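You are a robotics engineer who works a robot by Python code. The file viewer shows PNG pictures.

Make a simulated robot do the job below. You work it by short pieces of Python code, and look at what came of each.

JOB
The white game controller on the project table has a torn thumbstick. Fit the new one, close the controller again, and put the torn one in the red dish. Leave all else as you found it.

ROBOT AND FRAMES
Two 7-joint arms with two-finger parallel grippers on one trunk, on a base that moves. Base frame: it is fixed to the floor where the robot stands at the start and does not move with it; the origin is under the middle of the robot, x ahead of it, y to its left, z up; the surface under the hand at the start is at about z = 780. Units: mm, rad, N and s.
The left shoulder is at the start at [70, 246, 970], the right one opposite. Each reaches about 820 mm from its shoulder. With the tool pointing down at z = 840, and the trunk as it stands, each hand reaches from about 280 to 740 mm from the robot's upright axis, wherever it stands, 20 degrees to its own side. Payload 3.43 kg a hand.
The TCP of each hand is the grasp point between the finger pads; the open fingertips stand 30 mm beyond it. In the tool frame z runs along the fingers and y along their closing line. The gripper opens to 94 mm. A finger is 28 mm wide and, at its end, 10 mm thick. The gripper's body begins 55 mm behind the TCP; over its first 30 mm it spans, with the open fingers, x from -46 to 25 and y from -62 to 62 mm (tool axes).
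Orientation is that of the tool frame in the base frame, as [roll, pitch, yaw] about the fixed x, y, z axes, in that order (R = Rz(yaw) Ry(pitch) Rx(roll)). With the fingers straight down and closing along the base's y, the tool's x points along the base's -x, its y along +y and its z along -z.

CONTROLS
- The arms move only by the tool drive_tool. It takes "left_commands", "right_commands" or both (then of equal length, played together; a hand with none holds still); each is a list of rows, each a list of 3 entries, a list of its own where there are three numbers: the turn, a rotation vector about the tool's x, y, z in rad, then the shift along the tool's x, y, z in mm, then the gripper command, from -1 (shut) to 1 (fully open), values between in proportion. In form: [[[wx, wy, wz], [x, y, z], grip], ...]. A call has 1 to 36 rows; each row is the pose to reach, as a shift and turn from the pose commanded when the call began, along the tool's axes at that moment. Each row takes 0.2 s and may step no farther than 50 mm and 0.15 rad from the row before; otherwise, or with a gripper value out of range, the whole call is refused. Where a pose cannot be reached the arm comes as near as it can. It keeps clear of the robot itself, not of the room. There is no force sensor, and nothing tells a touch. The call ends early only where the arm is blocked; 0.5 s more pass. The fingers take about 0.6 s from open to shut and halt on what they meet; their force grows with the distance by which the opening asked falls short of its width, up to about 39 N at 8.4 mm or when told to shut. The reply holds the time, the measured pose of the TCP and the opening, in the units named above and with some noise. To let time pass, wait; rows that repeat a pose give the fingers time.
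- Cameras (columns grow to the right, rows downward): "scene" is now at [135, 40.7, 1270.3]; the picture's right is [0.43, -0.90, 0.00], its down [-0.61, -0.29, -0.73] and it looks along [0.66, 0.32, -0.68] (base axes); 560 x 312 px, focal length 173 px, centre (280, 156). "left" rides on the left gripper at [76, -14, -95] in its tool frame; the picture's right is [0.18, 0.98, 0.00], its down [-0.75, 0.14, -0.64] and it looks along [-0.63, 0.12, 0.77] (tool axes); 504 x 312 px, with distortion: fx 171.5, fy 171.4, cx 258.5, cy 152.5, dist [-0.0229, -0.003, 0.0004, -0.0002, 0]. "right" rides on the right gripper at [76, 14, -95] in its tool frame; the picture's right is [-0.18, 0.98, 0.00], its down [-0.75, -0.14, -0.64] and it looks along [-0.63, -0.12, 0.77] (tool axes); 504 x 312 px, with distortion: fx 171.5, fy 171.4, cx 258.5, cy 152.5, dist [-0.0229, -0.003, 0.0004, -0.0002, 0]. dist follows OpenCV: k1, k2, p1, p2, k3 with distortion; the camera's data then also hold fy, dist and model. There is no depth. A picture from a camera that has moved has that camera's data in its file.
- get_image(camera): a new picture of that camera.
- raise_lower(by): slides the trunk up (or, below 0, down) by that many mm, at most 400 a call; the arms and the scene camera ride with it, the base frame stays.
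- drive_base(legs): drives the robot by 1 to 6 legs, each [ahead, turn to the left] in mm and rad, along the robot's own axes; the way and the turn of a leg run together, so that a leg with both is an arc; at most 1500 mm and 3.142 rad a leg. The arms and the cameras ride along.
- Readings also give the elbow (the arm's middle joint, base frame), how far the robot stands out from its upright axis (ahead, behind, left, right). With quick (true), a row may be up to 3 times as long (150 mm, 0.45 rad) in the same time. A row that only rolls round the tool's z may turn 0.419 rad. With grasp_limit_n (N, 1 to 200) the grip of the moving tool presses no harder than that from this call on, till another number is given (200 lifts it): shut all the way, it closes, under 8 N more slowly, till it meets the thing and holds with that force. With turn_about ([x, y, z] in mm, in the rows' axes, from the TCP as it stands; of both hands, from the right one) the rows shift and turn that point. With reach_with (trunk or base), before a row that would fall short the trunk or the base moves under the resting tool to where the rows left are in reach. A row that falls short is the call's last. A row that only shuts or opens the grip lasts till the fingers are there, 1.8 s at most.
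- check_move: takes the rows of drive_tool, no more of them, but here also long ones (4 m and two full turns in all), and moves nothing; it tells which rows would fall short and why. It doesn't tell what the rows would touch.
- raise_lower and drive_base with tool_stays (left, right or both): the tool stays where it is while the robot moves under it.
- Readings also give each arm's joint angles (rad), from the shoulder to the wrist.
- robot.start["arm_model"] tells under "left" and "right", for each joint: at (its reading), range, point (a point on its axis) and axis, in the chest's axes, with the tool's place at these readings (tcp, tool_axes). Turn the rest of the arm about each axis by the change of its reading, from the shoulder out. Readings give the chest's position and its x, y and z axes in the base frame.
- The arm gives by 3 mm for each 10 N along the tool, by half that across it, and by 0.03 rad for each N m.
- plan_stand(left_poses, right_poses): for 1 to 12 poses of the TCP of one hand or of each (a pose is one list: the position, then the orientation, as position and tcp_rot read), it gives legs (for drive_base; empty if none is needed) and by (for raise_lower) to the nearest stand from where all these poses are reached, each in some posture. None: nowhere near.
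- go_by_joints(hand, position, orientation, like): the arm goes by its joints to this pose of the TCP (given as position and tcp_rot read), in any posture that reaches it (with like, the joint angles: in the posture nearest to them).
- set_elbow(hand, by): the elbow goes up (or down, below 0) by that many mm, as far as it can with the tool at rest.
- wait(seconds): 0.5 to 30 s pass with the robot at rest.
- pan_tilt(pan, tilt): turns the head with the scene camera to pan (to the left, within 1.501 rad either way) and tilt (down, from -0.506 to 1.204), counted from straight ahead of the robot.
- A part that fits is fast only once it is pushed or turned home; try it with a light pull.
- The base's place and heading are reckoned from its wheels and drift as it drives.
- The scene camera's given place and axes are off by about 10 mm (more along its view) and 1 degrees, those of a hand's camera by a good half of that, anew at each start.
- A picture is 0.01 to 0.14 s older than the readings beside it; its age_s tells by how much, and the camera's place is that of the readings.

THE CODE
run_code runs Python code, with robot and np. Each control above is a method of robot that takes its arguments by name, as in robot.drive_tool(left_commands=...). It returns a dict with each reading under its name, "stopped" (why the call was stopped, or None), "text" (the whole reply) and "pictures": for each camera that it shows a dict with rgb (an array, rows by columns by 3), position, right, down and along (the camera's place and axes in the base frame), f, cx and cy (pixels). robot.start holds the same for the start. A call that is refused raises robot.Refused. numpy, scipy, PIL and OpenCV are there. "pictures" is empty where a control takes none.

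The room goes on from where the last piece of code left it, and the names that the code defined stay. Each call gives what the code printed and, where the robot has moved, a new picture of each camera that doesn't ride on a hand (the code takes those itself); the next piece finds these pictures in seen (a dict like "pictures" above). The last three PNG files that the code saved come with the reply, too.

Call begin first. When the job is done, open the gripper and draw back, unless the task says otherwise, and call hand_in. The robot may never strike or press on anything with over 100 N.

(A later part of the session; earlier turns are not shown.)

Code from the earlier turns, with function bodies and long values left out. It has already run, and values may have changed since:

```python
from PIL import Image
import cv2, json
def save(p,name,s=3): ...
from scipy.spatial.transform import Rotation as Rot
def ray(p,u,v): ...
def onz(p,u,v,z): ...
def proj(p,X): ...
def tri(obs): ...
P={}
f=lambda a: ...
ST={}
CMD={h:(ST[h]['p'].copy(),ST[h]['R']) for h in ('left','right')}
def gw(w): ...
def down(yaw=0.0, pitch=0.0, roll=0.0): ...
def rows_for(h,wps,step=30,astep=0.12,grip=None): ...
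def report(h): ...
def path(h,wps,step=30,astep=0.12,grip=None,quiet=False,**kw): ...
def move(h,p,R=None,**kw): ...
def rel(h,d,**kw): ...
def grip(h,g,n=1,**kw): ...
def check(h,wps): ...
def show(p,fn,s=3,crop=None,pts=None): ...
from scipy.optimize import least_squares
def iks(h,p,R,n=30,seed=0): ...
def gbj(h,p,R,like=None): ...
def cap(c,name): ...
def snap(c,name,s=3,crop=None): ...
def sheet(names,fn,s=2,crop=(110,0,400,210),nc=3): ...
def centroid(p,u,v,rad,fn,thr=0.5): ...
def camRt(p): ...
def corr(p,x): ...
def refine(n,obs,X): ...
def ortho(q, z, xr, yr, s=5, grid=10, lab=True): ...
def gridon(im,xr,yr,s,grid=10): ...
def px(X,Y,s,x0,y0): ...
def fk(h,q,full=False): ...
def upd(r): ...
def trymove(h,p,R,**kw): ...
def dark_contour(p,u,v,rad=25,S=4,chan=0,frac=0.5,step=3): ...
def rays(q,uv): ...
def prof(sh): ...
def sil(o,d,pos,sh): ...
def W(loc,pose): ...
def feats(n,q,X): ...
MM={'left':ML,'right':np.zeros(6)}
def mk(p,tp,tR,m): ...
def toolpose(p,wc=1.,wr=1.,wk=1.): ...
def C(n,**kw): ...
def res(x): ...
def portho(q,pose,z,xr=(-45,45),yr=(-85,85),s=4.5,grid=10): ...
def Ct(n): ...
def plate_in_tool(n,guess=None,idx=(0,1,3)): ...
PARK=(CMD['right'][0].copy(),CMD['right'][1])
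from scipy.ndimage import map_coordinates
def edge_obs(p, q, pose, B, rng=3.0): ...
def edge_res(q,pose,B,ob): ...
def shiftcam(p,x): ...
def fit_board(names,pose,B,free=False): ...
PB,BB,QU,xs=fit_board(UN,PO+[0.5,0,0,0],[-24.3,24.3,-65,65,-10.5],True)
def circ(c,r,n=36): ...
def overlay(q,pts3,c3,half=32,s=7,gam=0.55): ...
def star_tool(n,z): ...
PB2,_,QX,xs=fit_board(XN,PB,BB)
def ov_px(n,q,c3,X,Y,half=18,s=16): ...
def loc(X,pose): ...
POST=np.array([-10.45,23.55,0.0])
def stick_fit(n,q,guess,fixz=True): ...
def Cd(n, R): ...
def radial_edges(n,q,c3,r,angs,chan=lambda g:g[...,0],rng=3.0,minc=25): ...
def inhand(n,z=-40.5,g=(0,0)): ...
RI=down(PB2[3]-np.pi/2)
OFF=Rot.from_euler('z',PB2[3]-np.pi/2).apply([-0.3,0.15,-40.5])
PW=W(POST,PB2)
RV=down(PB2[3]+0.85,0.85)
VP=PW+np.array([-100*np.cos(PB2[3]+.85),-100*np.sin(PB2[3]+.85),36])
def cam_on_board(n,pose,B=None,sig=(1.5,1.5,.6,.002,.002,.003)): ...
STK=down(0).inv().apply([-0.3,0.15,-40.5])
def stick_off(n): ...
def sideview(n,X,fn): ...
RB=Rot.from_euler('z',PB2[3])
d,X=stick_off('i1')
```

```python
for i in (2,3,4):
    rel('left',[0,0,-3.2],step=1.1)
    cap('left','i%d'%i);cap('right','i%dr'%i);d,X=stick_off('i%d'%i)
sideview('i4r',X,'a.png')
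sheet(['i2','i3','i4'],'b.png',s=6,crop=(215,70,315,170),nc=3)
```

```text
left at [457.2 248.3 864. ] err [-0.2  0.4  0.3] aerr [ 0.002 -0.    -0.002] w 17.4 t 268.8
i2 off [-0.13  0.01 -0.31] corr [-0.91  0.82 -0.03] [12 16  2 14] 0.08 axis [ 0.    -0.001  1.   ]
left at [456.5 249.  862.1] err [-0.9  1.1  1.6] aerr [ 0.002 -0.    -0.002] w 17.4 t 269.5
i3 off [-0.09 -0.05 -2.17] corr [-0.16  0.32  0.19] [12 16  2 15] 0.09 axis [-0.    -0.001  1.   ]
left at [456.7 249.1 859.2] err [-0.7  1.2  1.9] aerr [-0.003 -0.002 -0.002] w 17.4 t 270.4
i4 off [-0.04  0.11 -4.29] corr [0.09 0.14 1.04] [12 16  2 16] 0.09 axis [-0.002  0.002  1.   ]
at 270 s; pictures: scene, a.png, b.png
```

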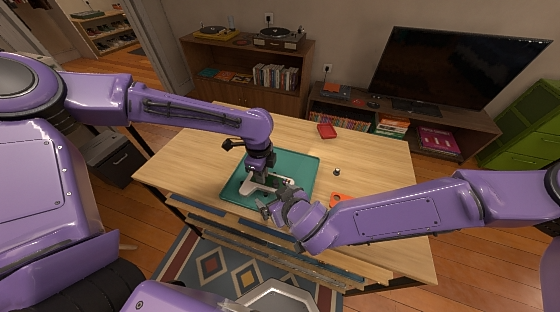

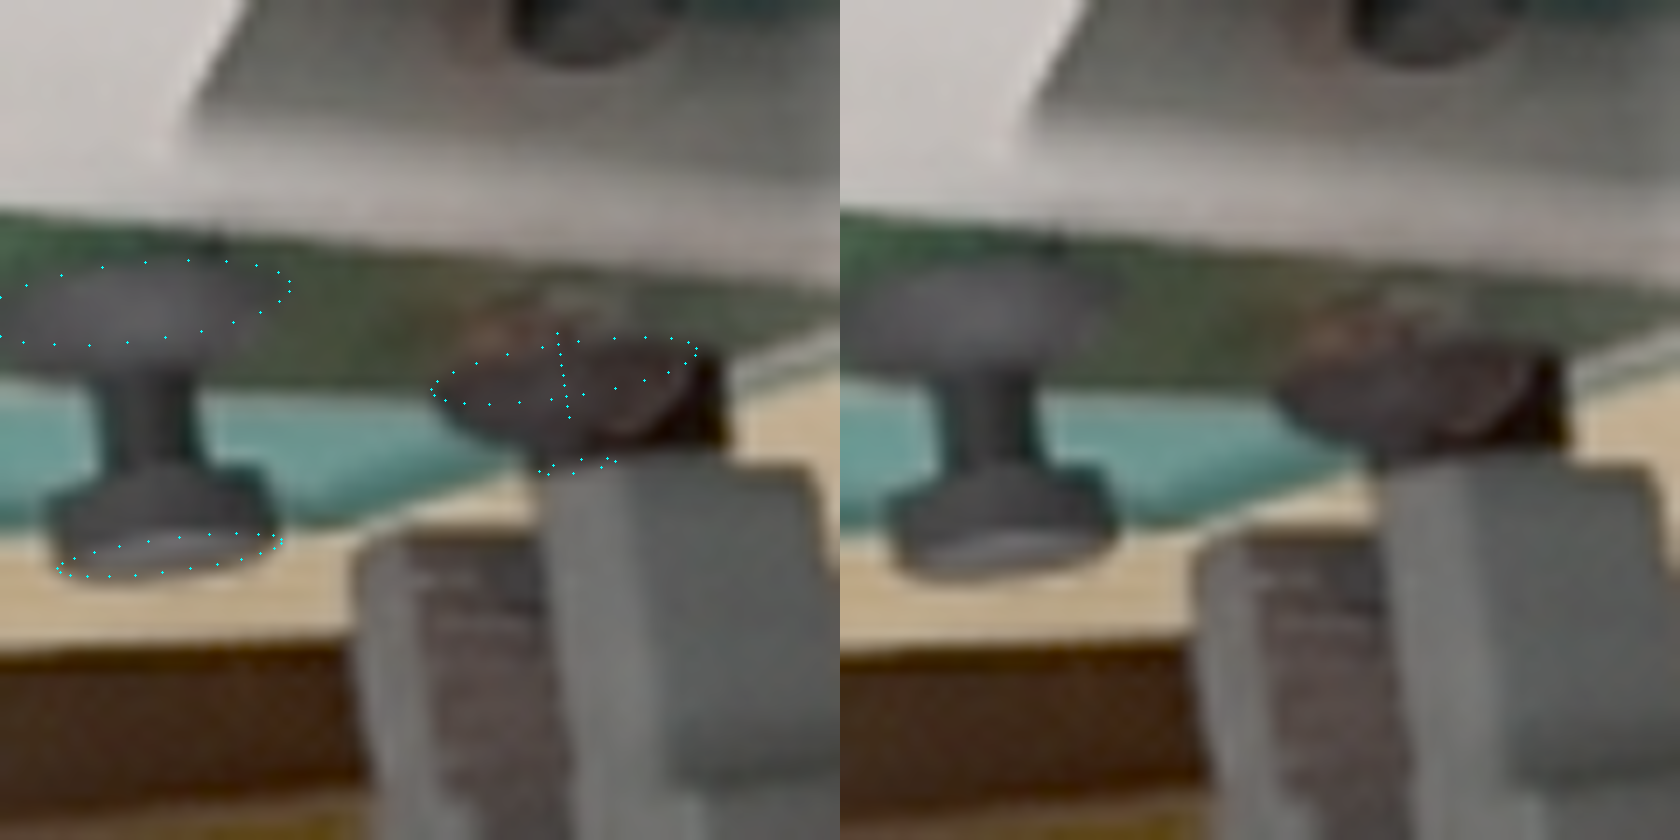

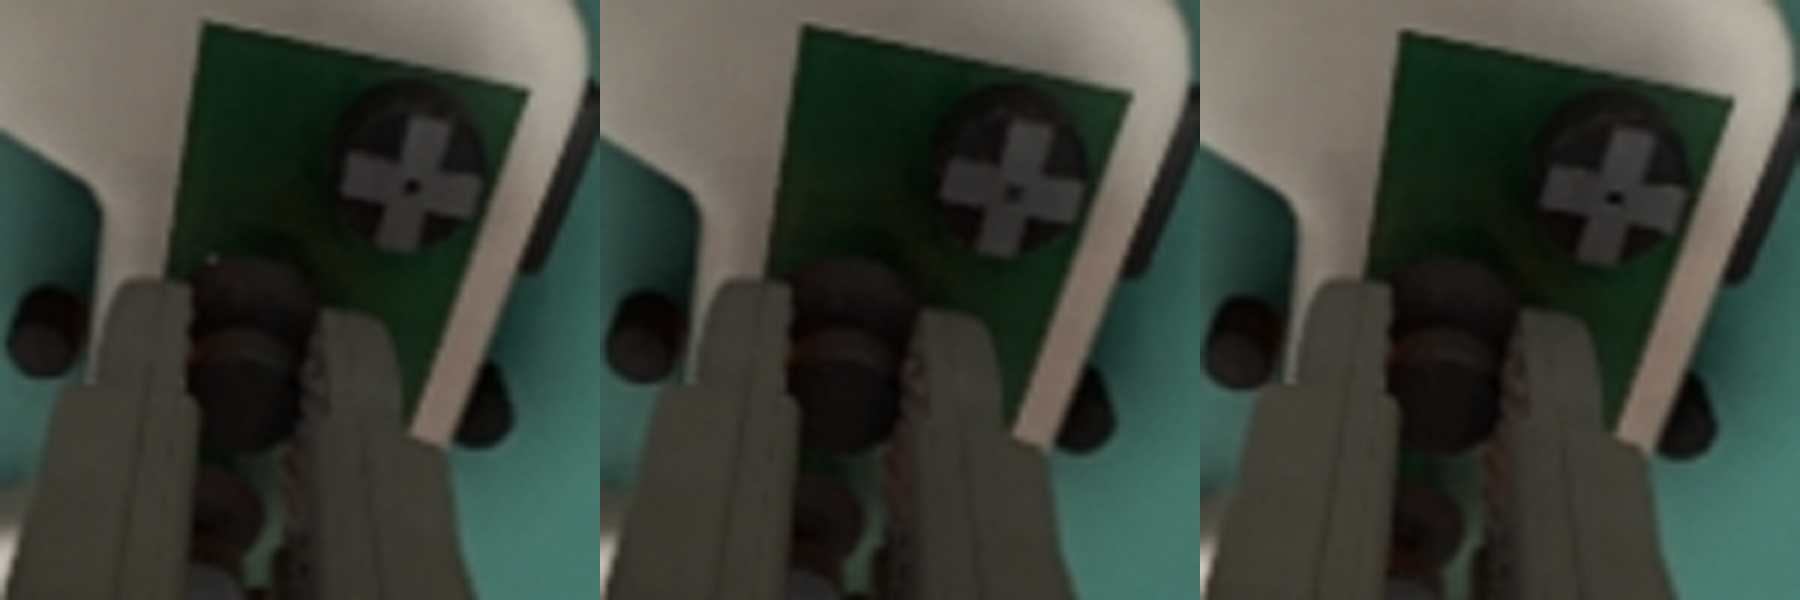

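```python
for i in (5,6,7):
    rel('left',[0,0,-2.2],step=1.1);robot.wait(seconds=0.5)
    cap('left','i%d'%i);cap('right','i%dr'%i);d,X=stick_off('i%d'%i);print('cmd depth',CMD['left'][0][2]-40.5-PB2[2])
sideview('i7r',X,'a.png')
sheet(['i5','i6','i7'],'b.png',s=6,crop=(215,70,315,170),nc=3)
```

```text
left at [456.4 248.2 858.6] err [-1.   0.3  3.5] aerr [ 0.001 -0.003  0.   ] w 17.4 t 271.4
i5 off [ 0.   -0.02 -6.72] corr [-0.5   0.24  0.57] [11 16  2 15] 0.07 axis [-0.003 -0.001  1.   ]
cmd depth -9.300000000000182
left at [455.9 249.3 856.5] err [-1.5  1.4  3.6] aerr [ 0.001 -0.001  0.   ] w 17.4 t 272.8
i6 off [ 0.04  0.01 -8.75] corr [0.32 0.1  0.49] [11 16  2 14] 0.09 axis [-0.001 -0.001  1.   ]
cmd depth -11.500000000000227
left at [456.  249.3 856.4] err [-1.4  1.4  5.7] aerr [ 0.001 -0.001  0.   ] w 17.4 t 274.2
i7 off [ 0.06 -0.01 -8.83] corr [0.31 0.07 1.18] [11 16  2 14] 0.1 axis [-0.001 -0.001  1.   ]
cmd depth -13.700000000000273
at 275 s; pictures: scene, a.png, b.png
```

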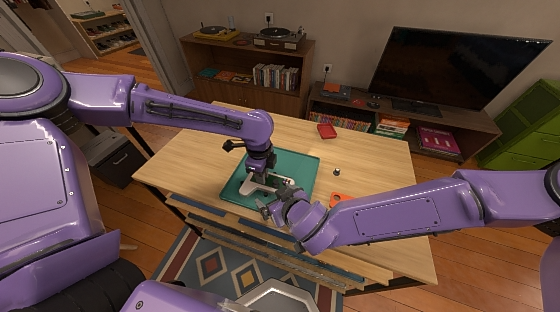

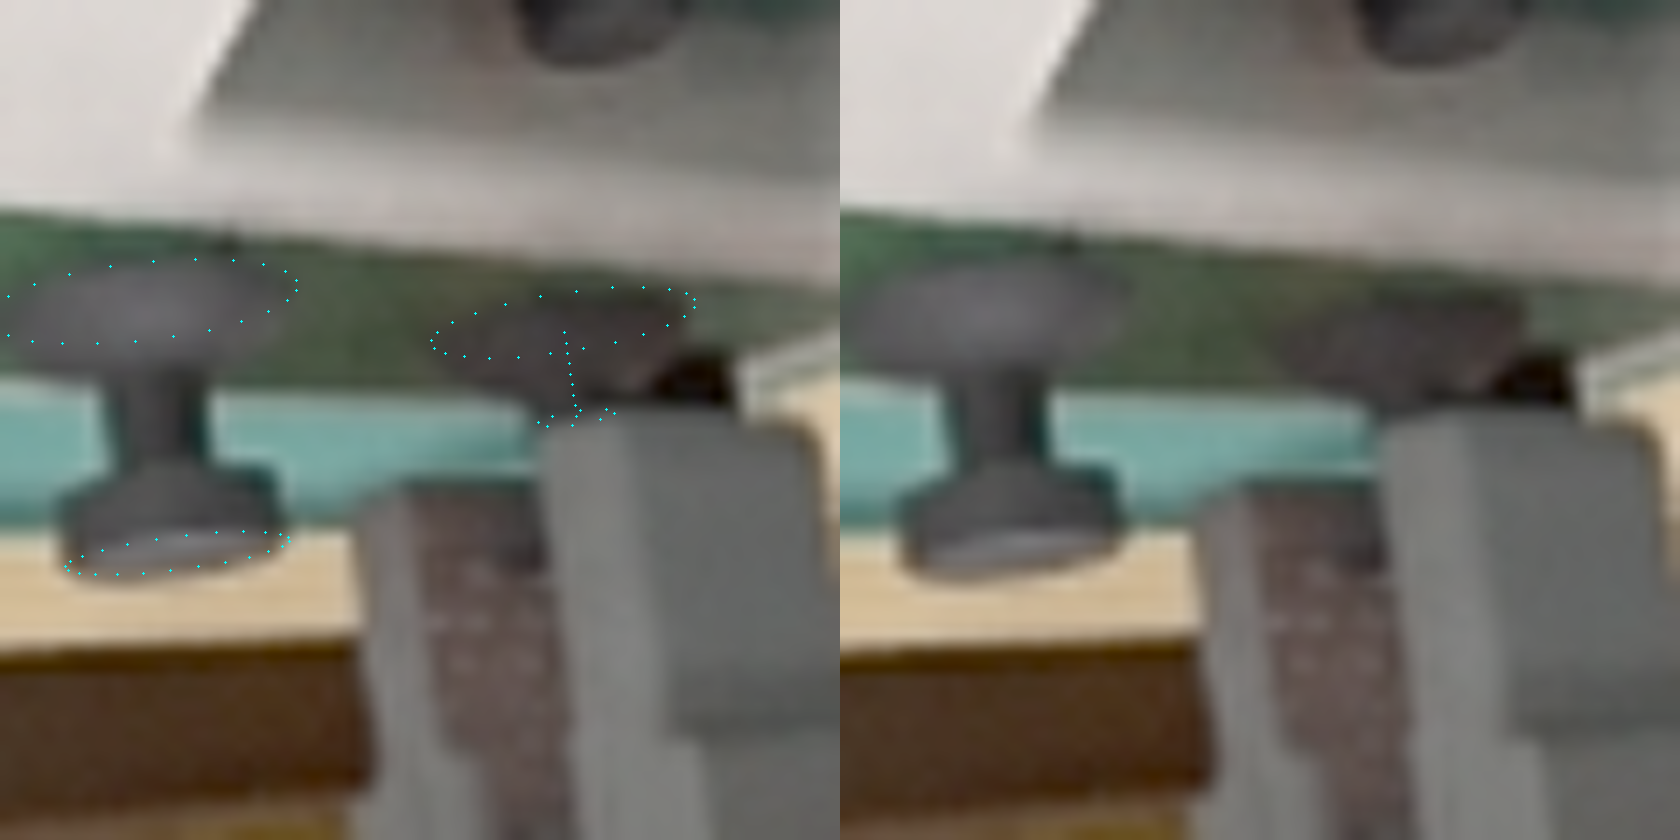

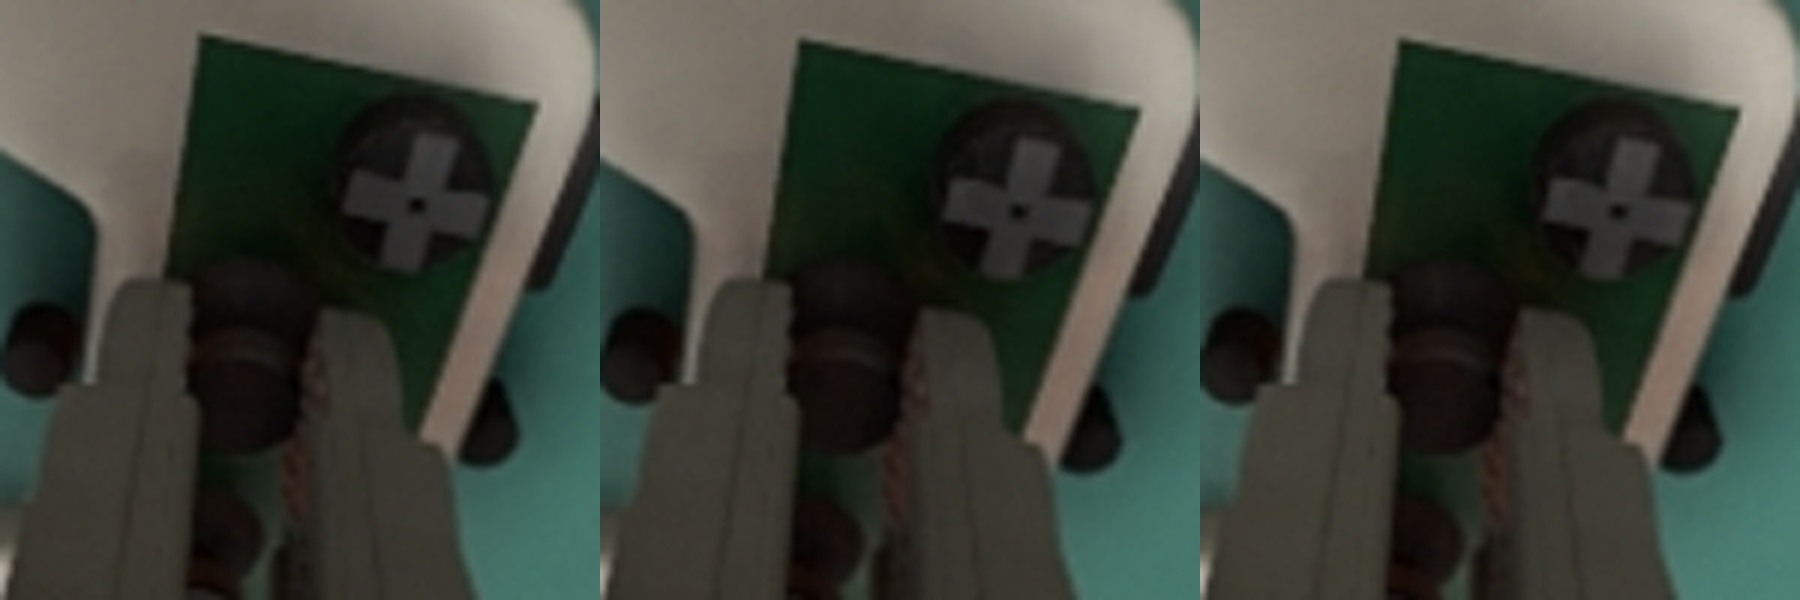

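```python
rel('left',[0,0,-1.8],step=1.1);robot.wait(seconds=0.5);cap('left','i8');stick_off('i8')
rel('left',[0,0,6.7],step=1.7);cap('left','i9');cap('right','i9r');stick_off('i9')
rel('left',[0,0,2.5],step=1.3);robot.wait(seconds=0.5);cap('left','i10');cap('right','i10r');stick_off('i10')
sheet(['i9r','i10r'],'a.png',s=6,crop=(190,75,335,160),nc=2)
sheet(['i8','i9','i10'],'b.png',s=6,crop=(215,70,315,170),nc=3)
```

```text
left at [455.9 249.3 856.4] err [-1.5  1.4  7.5] aerr [-0.001 -0.004  0.   ] w 17.4 t 275.1
i8 off [ 0.1  -0.02 -8.91] corr [0.35 0.11 1.73] [11 16  2 14] 0.08 axis [-0.003  0.     1.   ]
left at [456.  249.3 856.4] err [-1.4  1.4  0.8] aerr [-0.001 -0.002  0.   ] w 17.4 t 276.9
i9 off [ 0.    0.1  -8.51] corr [ 0.25  0.21 -0.12] [11 15  2 16] 0.08 axis [-0.001  0.     1.   ]
left at [455.8 247.5 858.6] err [-1.6 -0.4  0.5] aerr [ 0.002  0.002 -0.003] w 17.4 t 277.7
i10 off [-0.17  0.35 -7.85] corr [ 0.25  1.05 -1.57] [11 16  2 16] 0.2 axis [ 0.001 -0.     1.   ]
at 278 s; pictures: scene, a.png, b.png
```

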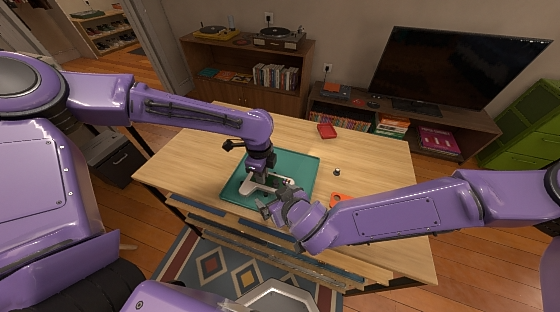

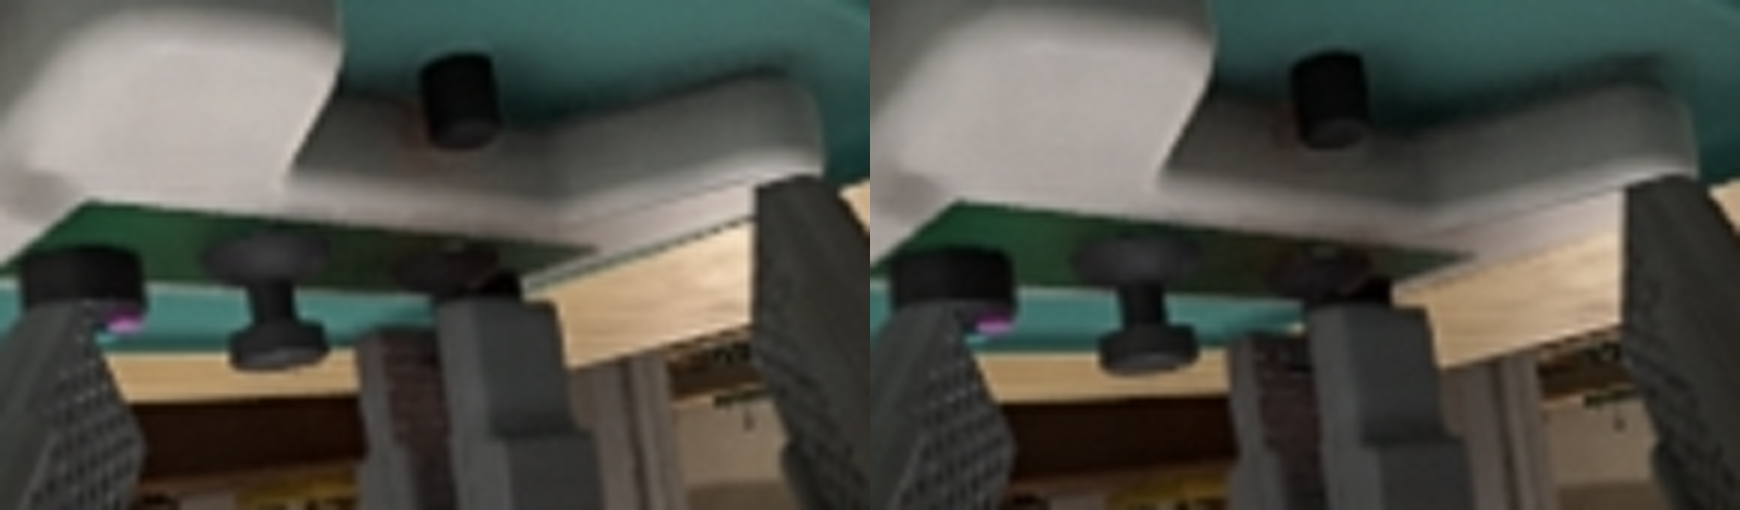

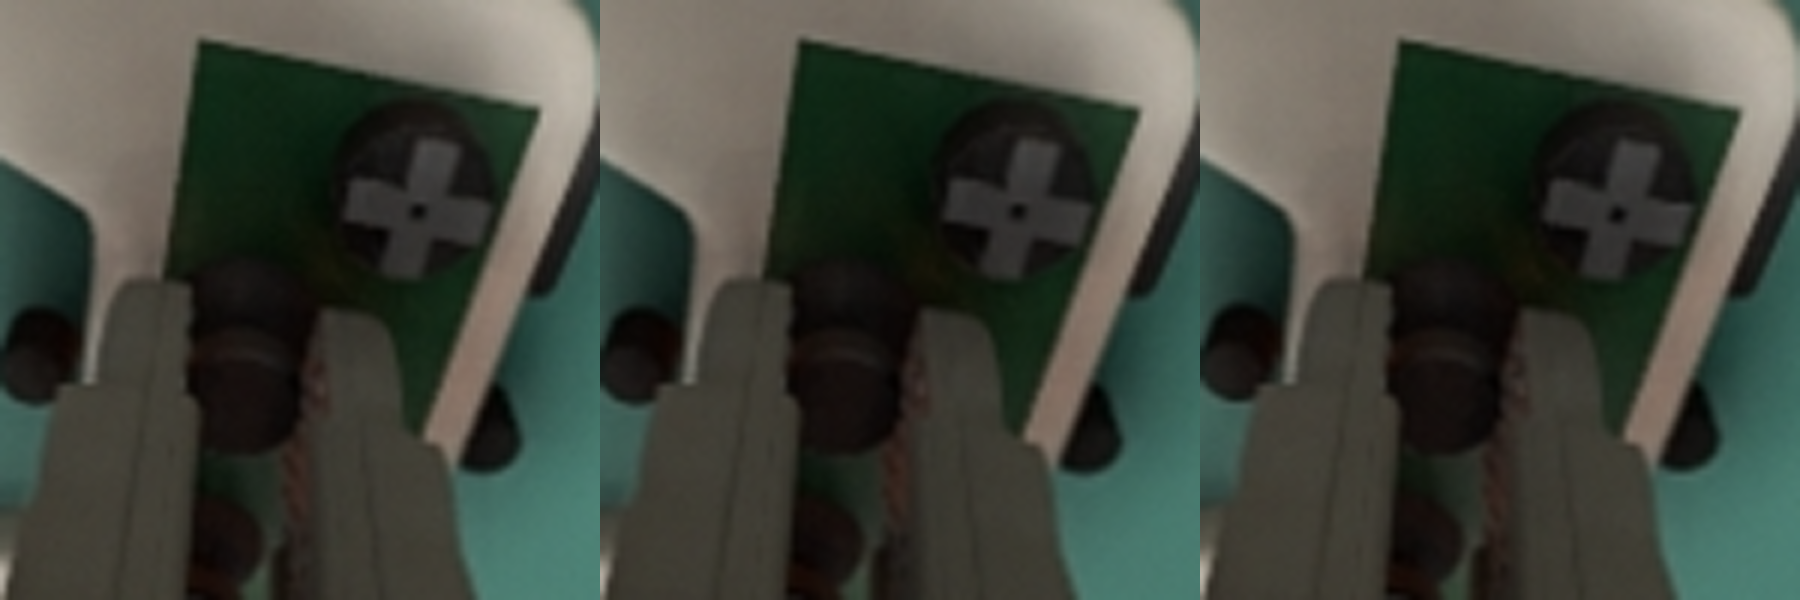

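```python
rel('left',[0,0,-7.5],step=1.3);robot.wait(seconds=0.5);cap('left','i11');stick_off('i11')
rel('left',[0,0,4.5],step=1.5)
grip('left',gw(24));grip('left',gw(32))
rel('left',[0,0,45],step=10)
robot.wait(seconds=0.5);cap('right','j0')
q=cam_on_board('j0',PB2)[0]
pts=np.vstack([W(circ([-10.45,yy,z],r,24),PB2) for yy in(-23.9,23.55) for z,r in((-8.3,12.6),(12.5,9.1))])
Image.fromarray(np.hstack([overlay(q,pts,W([-10,2,2],PB2),half=32,s=13,gam=.6),overlay(q,None,W([-10,2,2],PB2),half=32,s=13,gam=.6)])).save('a.png')
```

```text
left at [456.5 248.4 856.5] err [-0.9  0.5  5.9] aerr [ 0.001 -0.001 -0.001] w 17.4 t 279.6
i11 off [ 0.1  -0.01 -8.9 ] corr [0.26 0.4  1.22] [11 16  2 15] 0.08 axis [-0.001 -0.     1.   ]
left at [456.6 248.4 856.5] err [-0.8  0.5  1.4] aerr [ 0.001 -0.001 -0.001] w 17.4 t 280.9
left at [457.  248.4 855.2] err [-0.4  0.5  0.1] aerr [ 0.001 -0.001 -0.001] w 23.6 t 281.4
left at [456.9 248.5 855.2] err [-0.5  0.6  0.1] aerr [ 0.001 -0.001 -0.001] w 31.6 t 282.0
left at [457.1 247.6 901.5] err [-0.3 -0.3  1.4] aerr [ 0.    -0.002 -0.001] w 31.6 t 283.5
at 284 s; pictures: scene, a.png
```

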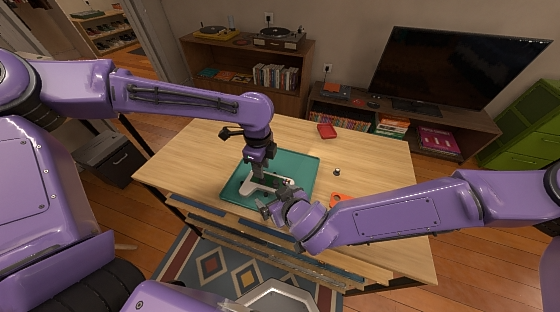

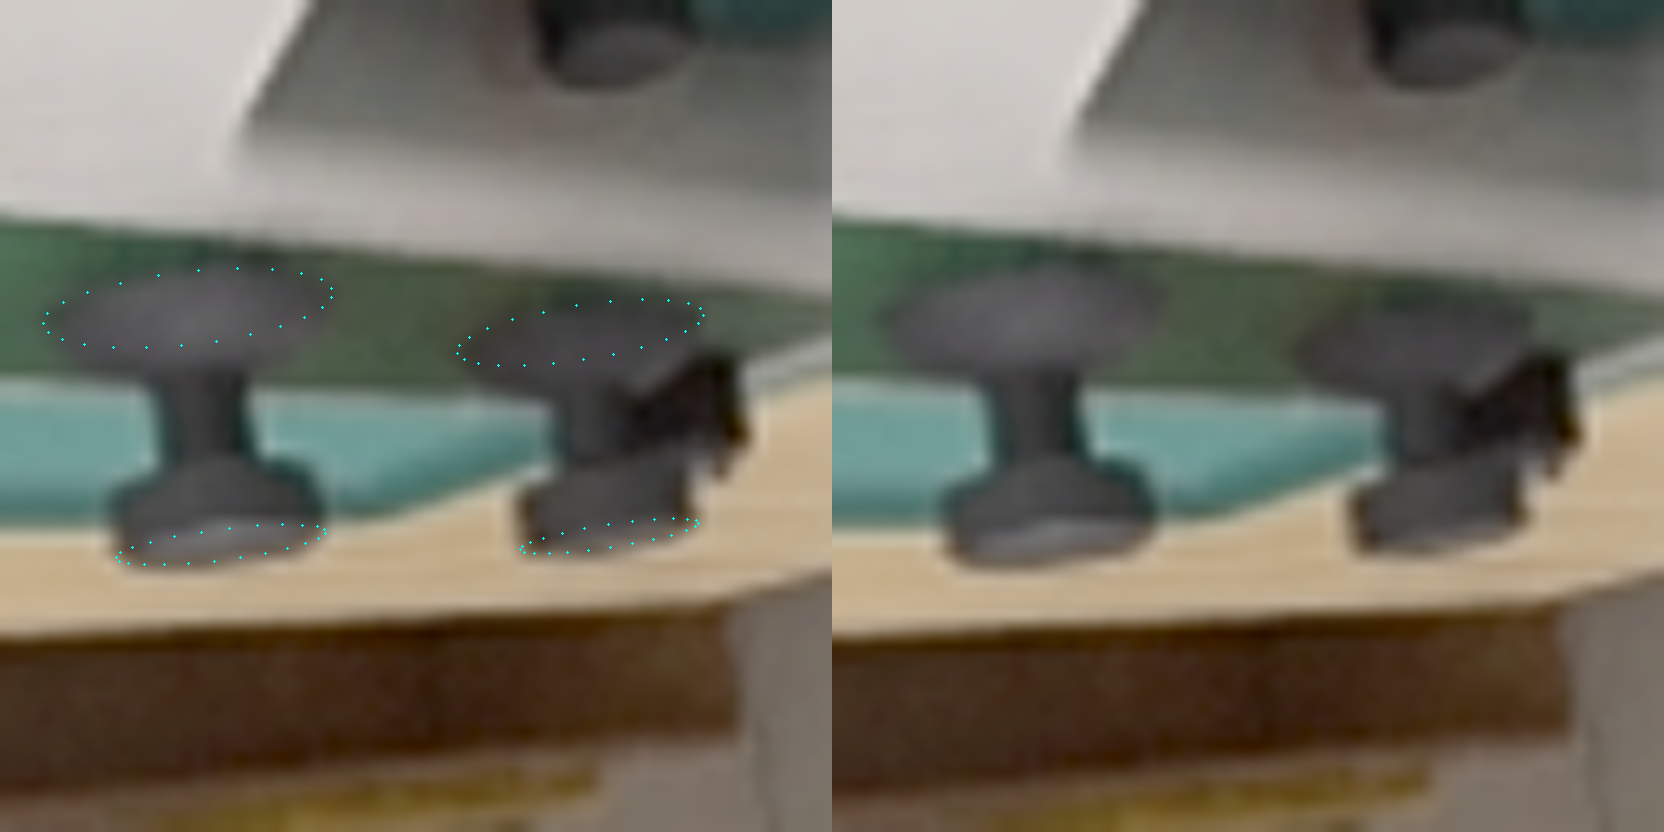

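```python
move('right',VP+[0,-60,70],down(1.1,0.5),step=20)
move('right',[520,-50,920],PARK[1],grip=gw(76))
move('left',[450,340,915],down(-1.3,0.3),grip=1.0)
move('right',PARK[0]+[0,0,25],PARK[1],step=20)
move('right',PARK[0]+[0,0,0.5],PARK[1],step=6);robot.wait(seconds=0.5)
cap('right','q0')
sheet(['s3','q0'],'a.png',s=4,crop=(170,0,370,200),nc=2)
```

```text
right at [402.9 106.5 931.1] err [1.7 0.5 1.2] aerr [ 0.005 -0.    -0.   ] w 93.6 t 285.5
right at [519.7 -49.4 920.4] err [-0.3  0.6  0.4] aerr [ 0.002  0.001 -0.002] w 76.5 t 287.6
left at [450.3 340.1 914.8] err [ 0.3  0.1 -0.2] aerr [ 0.003 -0.002 -0.005] w 93.4 t 288.9
right at [520.6 -50.7 836.9] err [ 0.6 -0.7 -0.9] aerr [-0.     0.002 -0.004] w 76.5 t 290.4
right at [519.9 -49.1 812.9] err [-0.1  0.9 -0.4] aerr [-0.     0.001 -0.004] w 76.5 t 291.9
at 292 s; pictures: scene, a.png
```

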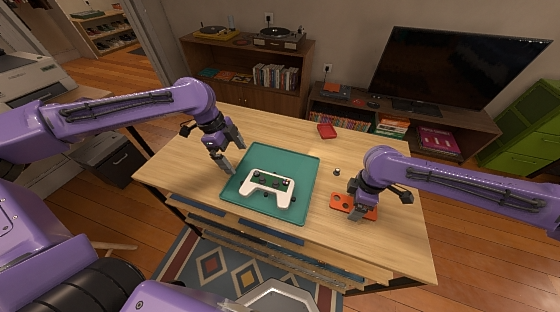

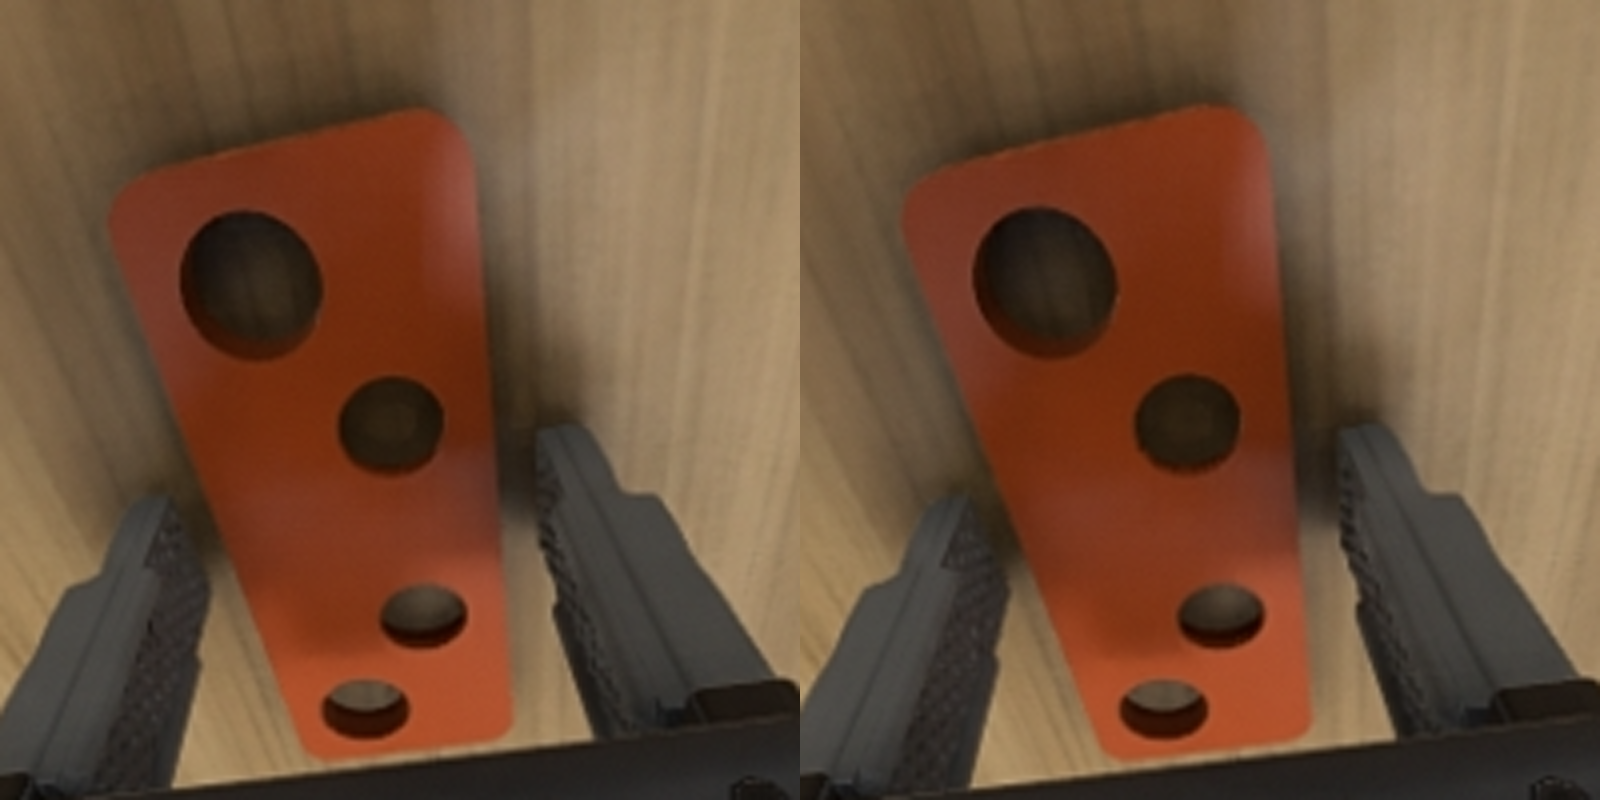

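```python
grip('right',gw(62),grasp_limit_n=35);grip('right',-1,grasp_limit_n=35);robot.wait(seconds=0.5)
move('right',PARK[0]+[0,0,20],PARK[1],step=8);robot.wait(seconds=0.5);cap('right','q1')
QT=mk(P['h1'],np.zeros(3),down(np.pi/2),MM['right'])  # right camera, TCP at origin, plate axes
def T6(X,x): return Rot.from_rotvec(x[3:6]).apply(X)+x[:3]
def find_edges(n,q,X,N,score,rng=3.0,minc=15):
    w=score(np.asarray(P[n]['rgb']).astype(float));a=proj(q,X);b=proj(q,X+.2*N);c=proj(q,X+.2*np.cross(N,[0,0,1]))
    tt=c-a;tt/=np.linalg.norm(tt,axis=1,keepdims=True);nn=np.c_[-tt[:,1],tt[:,0]];nn*=np.sign(((b-a)*nn).sum(1))[:,None]
    ss=np.arange(-rng,rng+.01,.25);ok=np.zeros(len(X),bool);e=a.copy()
    for i in range(len(X)):
        if not(4<a[i,0]<499 and 3<a[i,1]<307): continue
        xy=a[i]+ss[:,None]*nn[i];v=-map_coordinates(w,[xy[:,1],xy[:,0]],order=1,mode='nearest');lo,hi=v[:3].mean(),v[-3:].mean()
        if hi-lo<minc: continue
        k=np.argmax(v>(lo+hi)/2)
        if k==0: continue
        e[i]=a[i]+(ss[k-1]+.25*((lo+hi)/2-v[k-1])/(v[k]-v[k-1]))*nn[i];ok[i]=True
    return ok,e,nn
orange=lambda g:g[...,0]-g[...,1]
Xs=[];Ns=[]
for sx in(-1,1):
    for y in np.r_[np.linspace(-60,-22,14),np.linspace(42,60,6)]: Xs.append([28.7*sx,y,0]);Ns.append([sx,0,0])
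for x in np.linspace(-18,18,10): Xs.append([x,71,0]);Ns.append([0,1,0])
for (cx,cy,r) in((-10.1,-23.8,9.9),(-10.1,23.8,9.9),(8.9,-52.6,11.4),(8.9,52.6,11.4)):
    for t in -np.pi/2+np.linspace(-1.1,1.1,12): e=np.array([np.cos(t),np.sin(t),0]);Xs.append(np.array([cx,cy,0])+r*e);Ns.append(-e)
PX,PN=np.array(Xs),np.array(Ns)
def fit_edges(n,q,X,N,x0,score,sig,rng=3.0,minc=15):
    x=np.array(x0,float)
    for it in range(3):
        ok,e,nn=find_edges(n,q,T6(X,x),N,score,rng,minc)
        s=least_squares(lambda x:np.r_[((proj(q,T6(X[ok],x))-e[ok])*nn[ok]).sum(1)/.3,(x-x0)/np.array(sig)],x,loss='cauchy');x=s.x
    return x,ok.sum(),np.median(np.abs(s.fun[:-6]))*.3
for n in['h1','m2r','m5r','m6r','m7r','m8r','s0','s3','q0','q1']:
    x,k,r=fit_edges(n,QT,PX,PN,np.array([0,0,-21.5,0,0,0]),orange,[3,3,2,.01,.01,.02]);print(n,x[:3].round(2),x[3:].round(3),k,round(r,2))
```

```text
right at [520.  -49.2 812.7] err [ 0.   0.8 -0.6] aerr [-0.     0.001 -0.004] w 62.1 t 292.9
right at [520.  -49.  812.6] err [ 0.   1.  -0.7] aerr [ 0.002  0.001 -0.004] w 57.8 t 293.5
right at [520.1 -50.7 833.1] err [ 0.1 -0.7  0.3] aerr [-0.     0.002 -0.004] w 57.8 t 295.1
h1 [  0.06   0.12 -21.95] [ 0.007  0.    -0.002] 98 0.06
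m2r [ -0.     0.12 -21.9 ] [ 0.007 -0.002  0.   ] 98 0.1
m5r [ 2.000e-02  1.200e-01 -2.197e+01] [ 0.007  0.003 -0.001] 98 0.12
m6r [ 2.000e-02  8.000e-02 -2.193e+01] [ 0.009  0.002 -0.001] 98 0.1
m7r [  0.04   0.09 -22.01] [ 0.006  0.005 -0.001] 98 0.11
m8r [  0.03   0.1  -21.86] [ 0.009  0.007 -0.002] 98 0.08
s0 [-1.000e-02  1.200e-01 -2.211e+01] [ 0.01   0.007 -0.001] 98 0.1
s3 [ -0.28   1.12 -21.86] [0.012 0.001 0.002] 98 0.1
q0 [  0.26   0.29 -21.11] [0.01  0.007 0.004] 98 0.09
q1 [-1.000e-02  2.200e-01 -2.075e+01] [0.009 0.013 0.004] 98 0.12
at 296 s; pictures: scene
```

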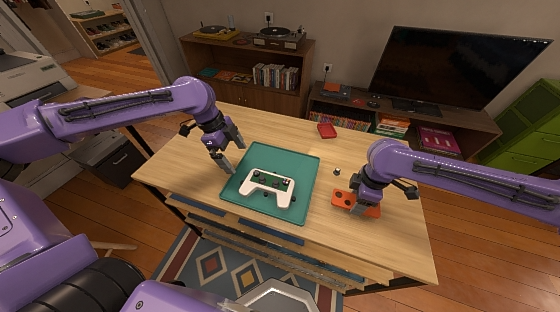

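```python
X_h1=np.array([0.06,0.12,-21.95,0,0,0])   # seated plate = body frame, in the hand, in picture h1
g=np.asarray(P['h1']['rgb']).astype(float);gs=cv2.GaussianBlur(g,(0,0),0.8)
white=((gs[...,0]>120)&(np.abs(gs[...,0]-gs[...,2])<35)&(gs[...,0]>gs[...,1]-3)).astype(np.uint8);white[100:]=0;white[:,:180]=0;white[:,375:]=0
cs,_=cv2.findContours(white,cv2.RETR_EXTERNAL,cv2.CHAIN_APPROX_NONE);cn=max(cs,key=len)[:,0].astype(float)
ZE=-15.0;o,d=rays(QT,cn);X=o+d*((ZE+X_h1[2]-o[2])/d[:,2:3])-X_h1[:3]
tg=np.roll(X,-4,0)-np.roll(X,4,0);N=np.c_[tg[:,1],-tg[:,0],0*tg[:,0]];N/=np.linalg.norm(N,axis=1,keepdims=True)+1e-9
def col(X): uv=proj(QT,X+X_h1[:3]);return np.stack([map_coordinates(g[...,k],[uv[:,1],uv[:,0]],order=1) for k in range(3)],1)
if np.mean(col(X+2*N)[:,2])>np.mean(col(X-2*N)[:,2]): N=-N
c=col(X+3*N);keep=(c[:,1]>c[:,0]+12)&(cn[:,1]>5);X,N=X[keep][::3],N[keep][::3]
red=lambda g:g[...,0]
ok,e,nn=find_edges('h1',QT,X+X_h1[:3],N,red,minc=40);o,d=rays(QT,e[ok]);BX=o+d*((ZE+X_h1[2]-o[2])/d[:,2:3])-X_h1[:3];BN=N[ok]
show(P['h1'],'a.png',4,(170,0,390,130),proj(QT,BX+X_h1[:3]))
for n,dz in[('h1',0),('m0r',0),('m2r',5),('m4r',11),('m5r',15),('m6r',20),('m7r',26),('m8r',34)]:
    x,k,r=fit_edges(n,QT,BX,BN,np.array([0,0,-21.95-dz,0,0,0]),red,[3,3,.7,.003,.003,.02],minc=40);print(n,x[:3].round(2),x[3:].round(3),k,round(r,2))
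RP=down(PB2[3]+np.pi/2)
HOV=np.array([PB2[0],PB2[1],PB2[2]+20.75+36])
path('right',[(PARK[0]+[0,0,90],PARK[1]),(HOV+[0,-120,20],RP)],step=25)
robot.wait(seconds=0.5);cap('right','q2')
move('right',HOV+[0,0,15],RP,step=25)
move('right',HOV,RP,step=6)
trymove('left',[445,355,868],down(-1.35,0.6))
robot.wait(seconds=0.5);cap('right','q3');cap('left','q3l')
sheet(['m8r','q3'],'b.png',s=4,crop=(170,0,370,200),nc=2);show(P['q3l'],'c.png',7,(180,60,340,200))
```

```text
h1 [  0.06   0.08 -21.89] [ 0.    -0.    -0.001] 54 0.03
m0r [  0.08   0.07 -21.9 ] [ 0.    -0.    -0.001] 54 0.03
m2r [  0.15   0.6  -25.65] [-0.     0.    -0.004] 54 0.09
m4r [ -0.45   0.22 -32.17] [-0.    -0.    -0.003] 54 0.07
m5r [ -0.31   0.29 -36.47] [-0.     0.    -0.004] 53 0.07
m6r [ 1.70e-01  2.00e-02 -4.14e+01] [ 0.    -0.    -0.006] 53 0.08
m7r [ 3.000e-02 -4.500e-01 -4.707e+01] [ 0.    -0.    -0.005] 54 0.1
m8r [  0.81  -0.36 -54.88] [ 0.    -0.    -0.005] 54 0.06
right at [469.4 106.  899.9] err [-1.1 -0.9 -0.7] aerr [ 0.002  0.001 -0.002] w 57.8 t 298.1
right at [472.1 226.9 894.5] err [ 1.6  0.  -1.1] aerr [ 0.002  0.001 -0.002] w 57.8 t 300.2
right at [471.3 226.2 879.4] err [ 0.8 -0.7 -1.2] aerr [ 0.002  0.002 -0.002] w 57.8 t 301.3
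left at [444.4 355.3 868.2] err [-0.6  0.3  0.2] aerr [ 0.003 -0.005  0.   ] w 93.4 t 302.4
at 303 s; pictures: scene, a.png, b.png, c.png
```

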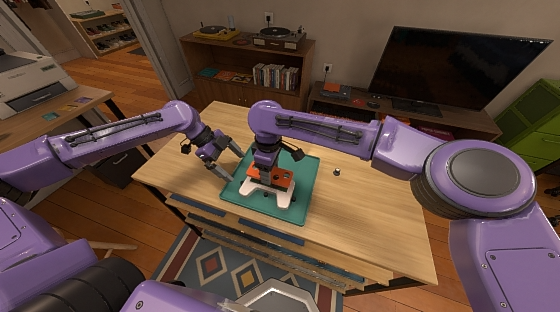

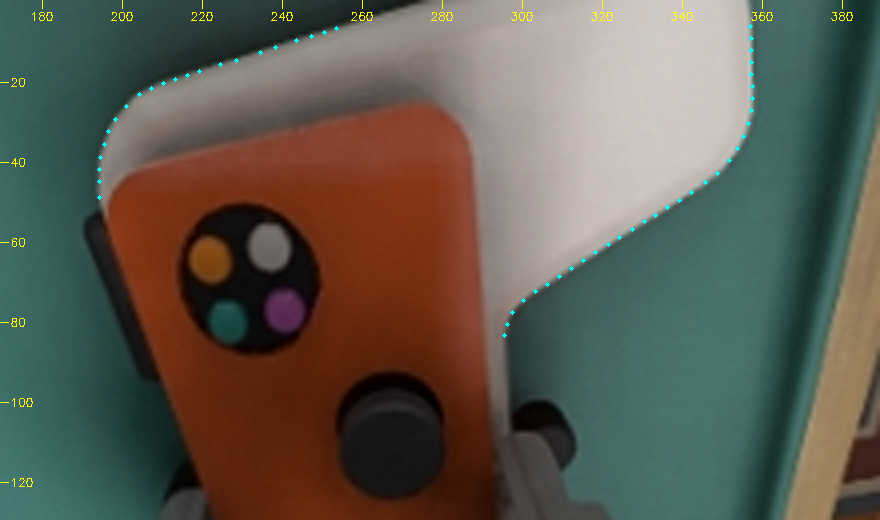

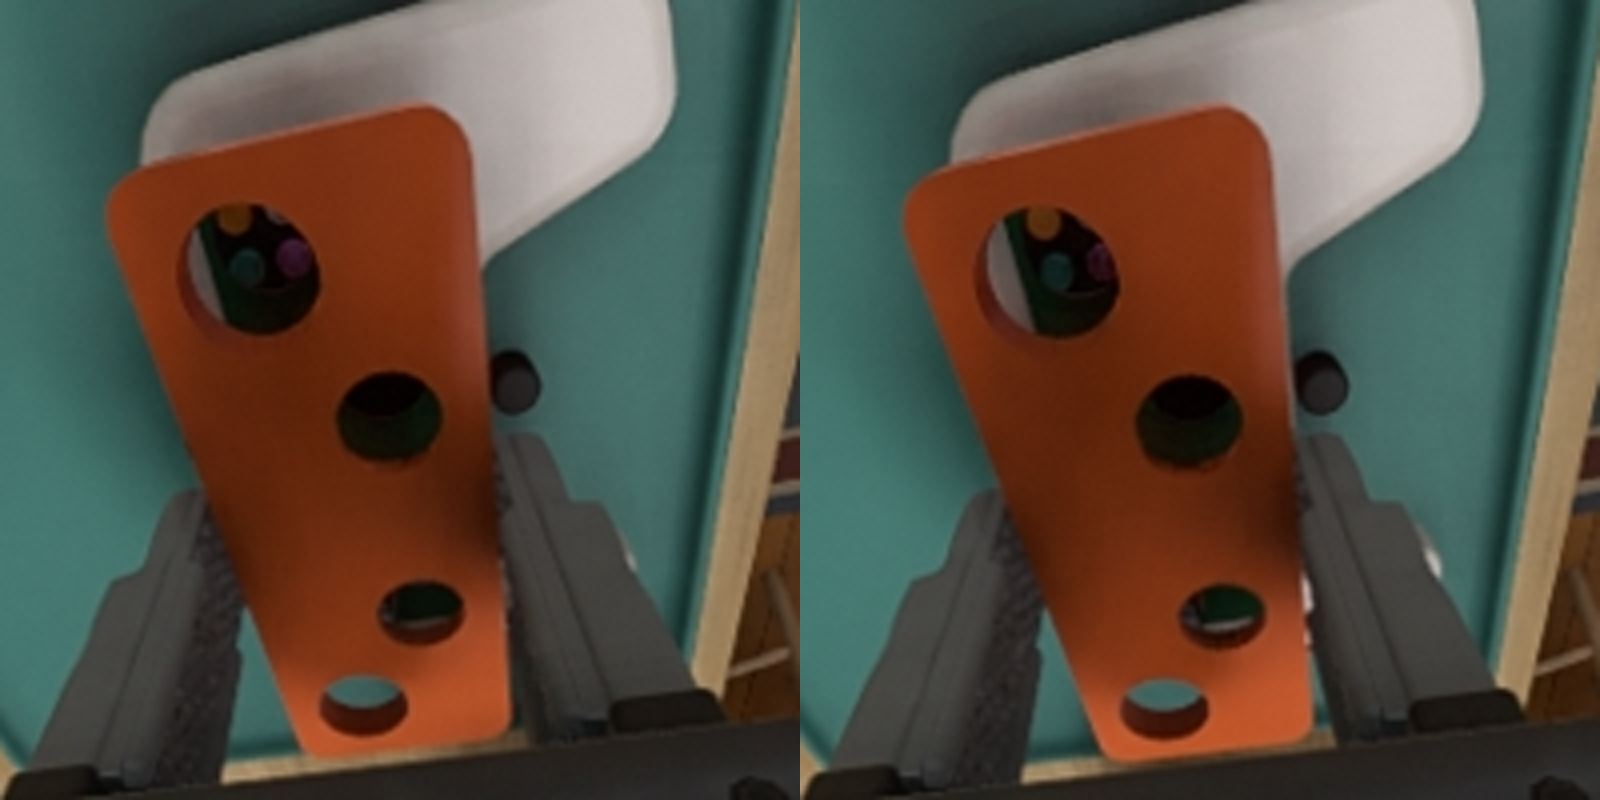

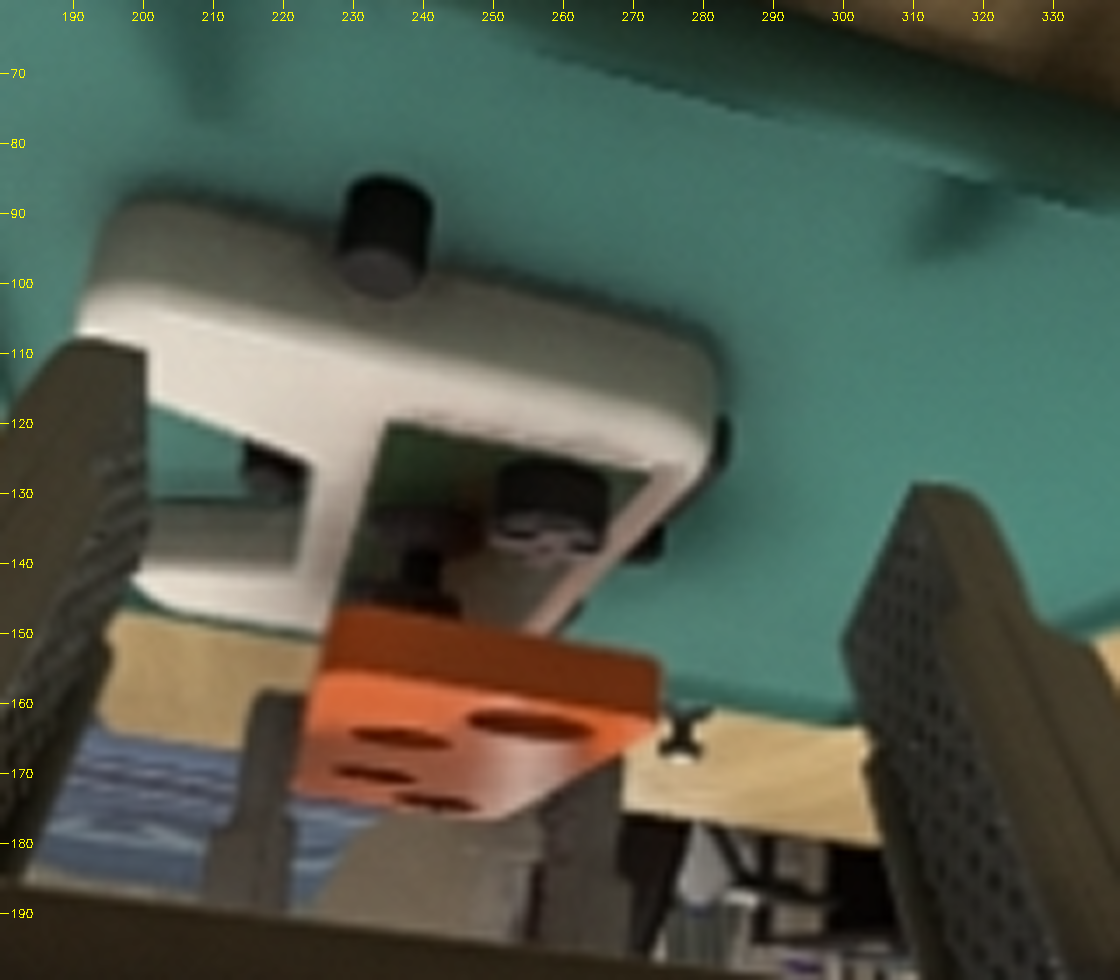

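```python
def plate_off(n):
    z0=PB2[2]-toolpose(P[n])[0][2]
    xp,k1,r1=fit_edges(n,QT,PX,PN,np.array([0,0.2,-20.9,0.007,0.003,0]),orange,[3,3,1,.005,.005,.02])
    xb,k2,r2=fit_edges(n,QT,BX,BN,np.array([xp[0],xp[1],z0,0,0,0]),red,[3,3,.7,.003,.003,.02],rng=4.0,minc=40)
    d=xb-xp;print(n,'plate',xp[:3].round(2),xp[3:].round(3),'body',xb[:3].round(2),xb[5].round(3),(k1,k2,round(r1,2),round(r2,2)),'=> move',d[:3].round(2),'yaw',d[5].round(4));return d
d=plate_off('q3')
def nudge(d,dz,step=2,yaw=True):
    R=CMD['right'][1]
    if yaw: R=Rot.from_euler('z',d[5])*R
    move('right',CMD['right'][0]+RB.apply([d[0],d[1],dz]),R,step=step)
nudge(d,-8);robot.wait(seconds=0.5);cap('right','q4');cap('left','q4l');d=plate_off('q4')
sheet(['m7r','q4'],'b.png',s=4,crop=(170,0,370,200),nc=2)
```

```text
q3 plate [  0.05   0.3  -20.66] [0.01  0.006 0.002] body [ -0.94   0.82 -55.25] -0.001 (np.int64(98), np.int64(53), np.float64(0.11), np.float64(0.09)) => move [ -0.99   0.52 -34.59] yaw -0.003
right at [470.6 226.9 872.7] err [ 1.2 -0.4  0.1] aerr [-0.     0.001  0.001] w 57.8 t 304.3
q4 plate [  0.07   0.23 -20.68] [0.006 0.007 0.002] body [ -0.42  -0.54 -48.09] -0.0 (np.int64(98), np.int64(54), np.float64(0.1), np.float64(0.06)) => move [ -0.49  -0.77 -27.41] yaw -0.002
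at 305 s; pictures: scene, b.png
```

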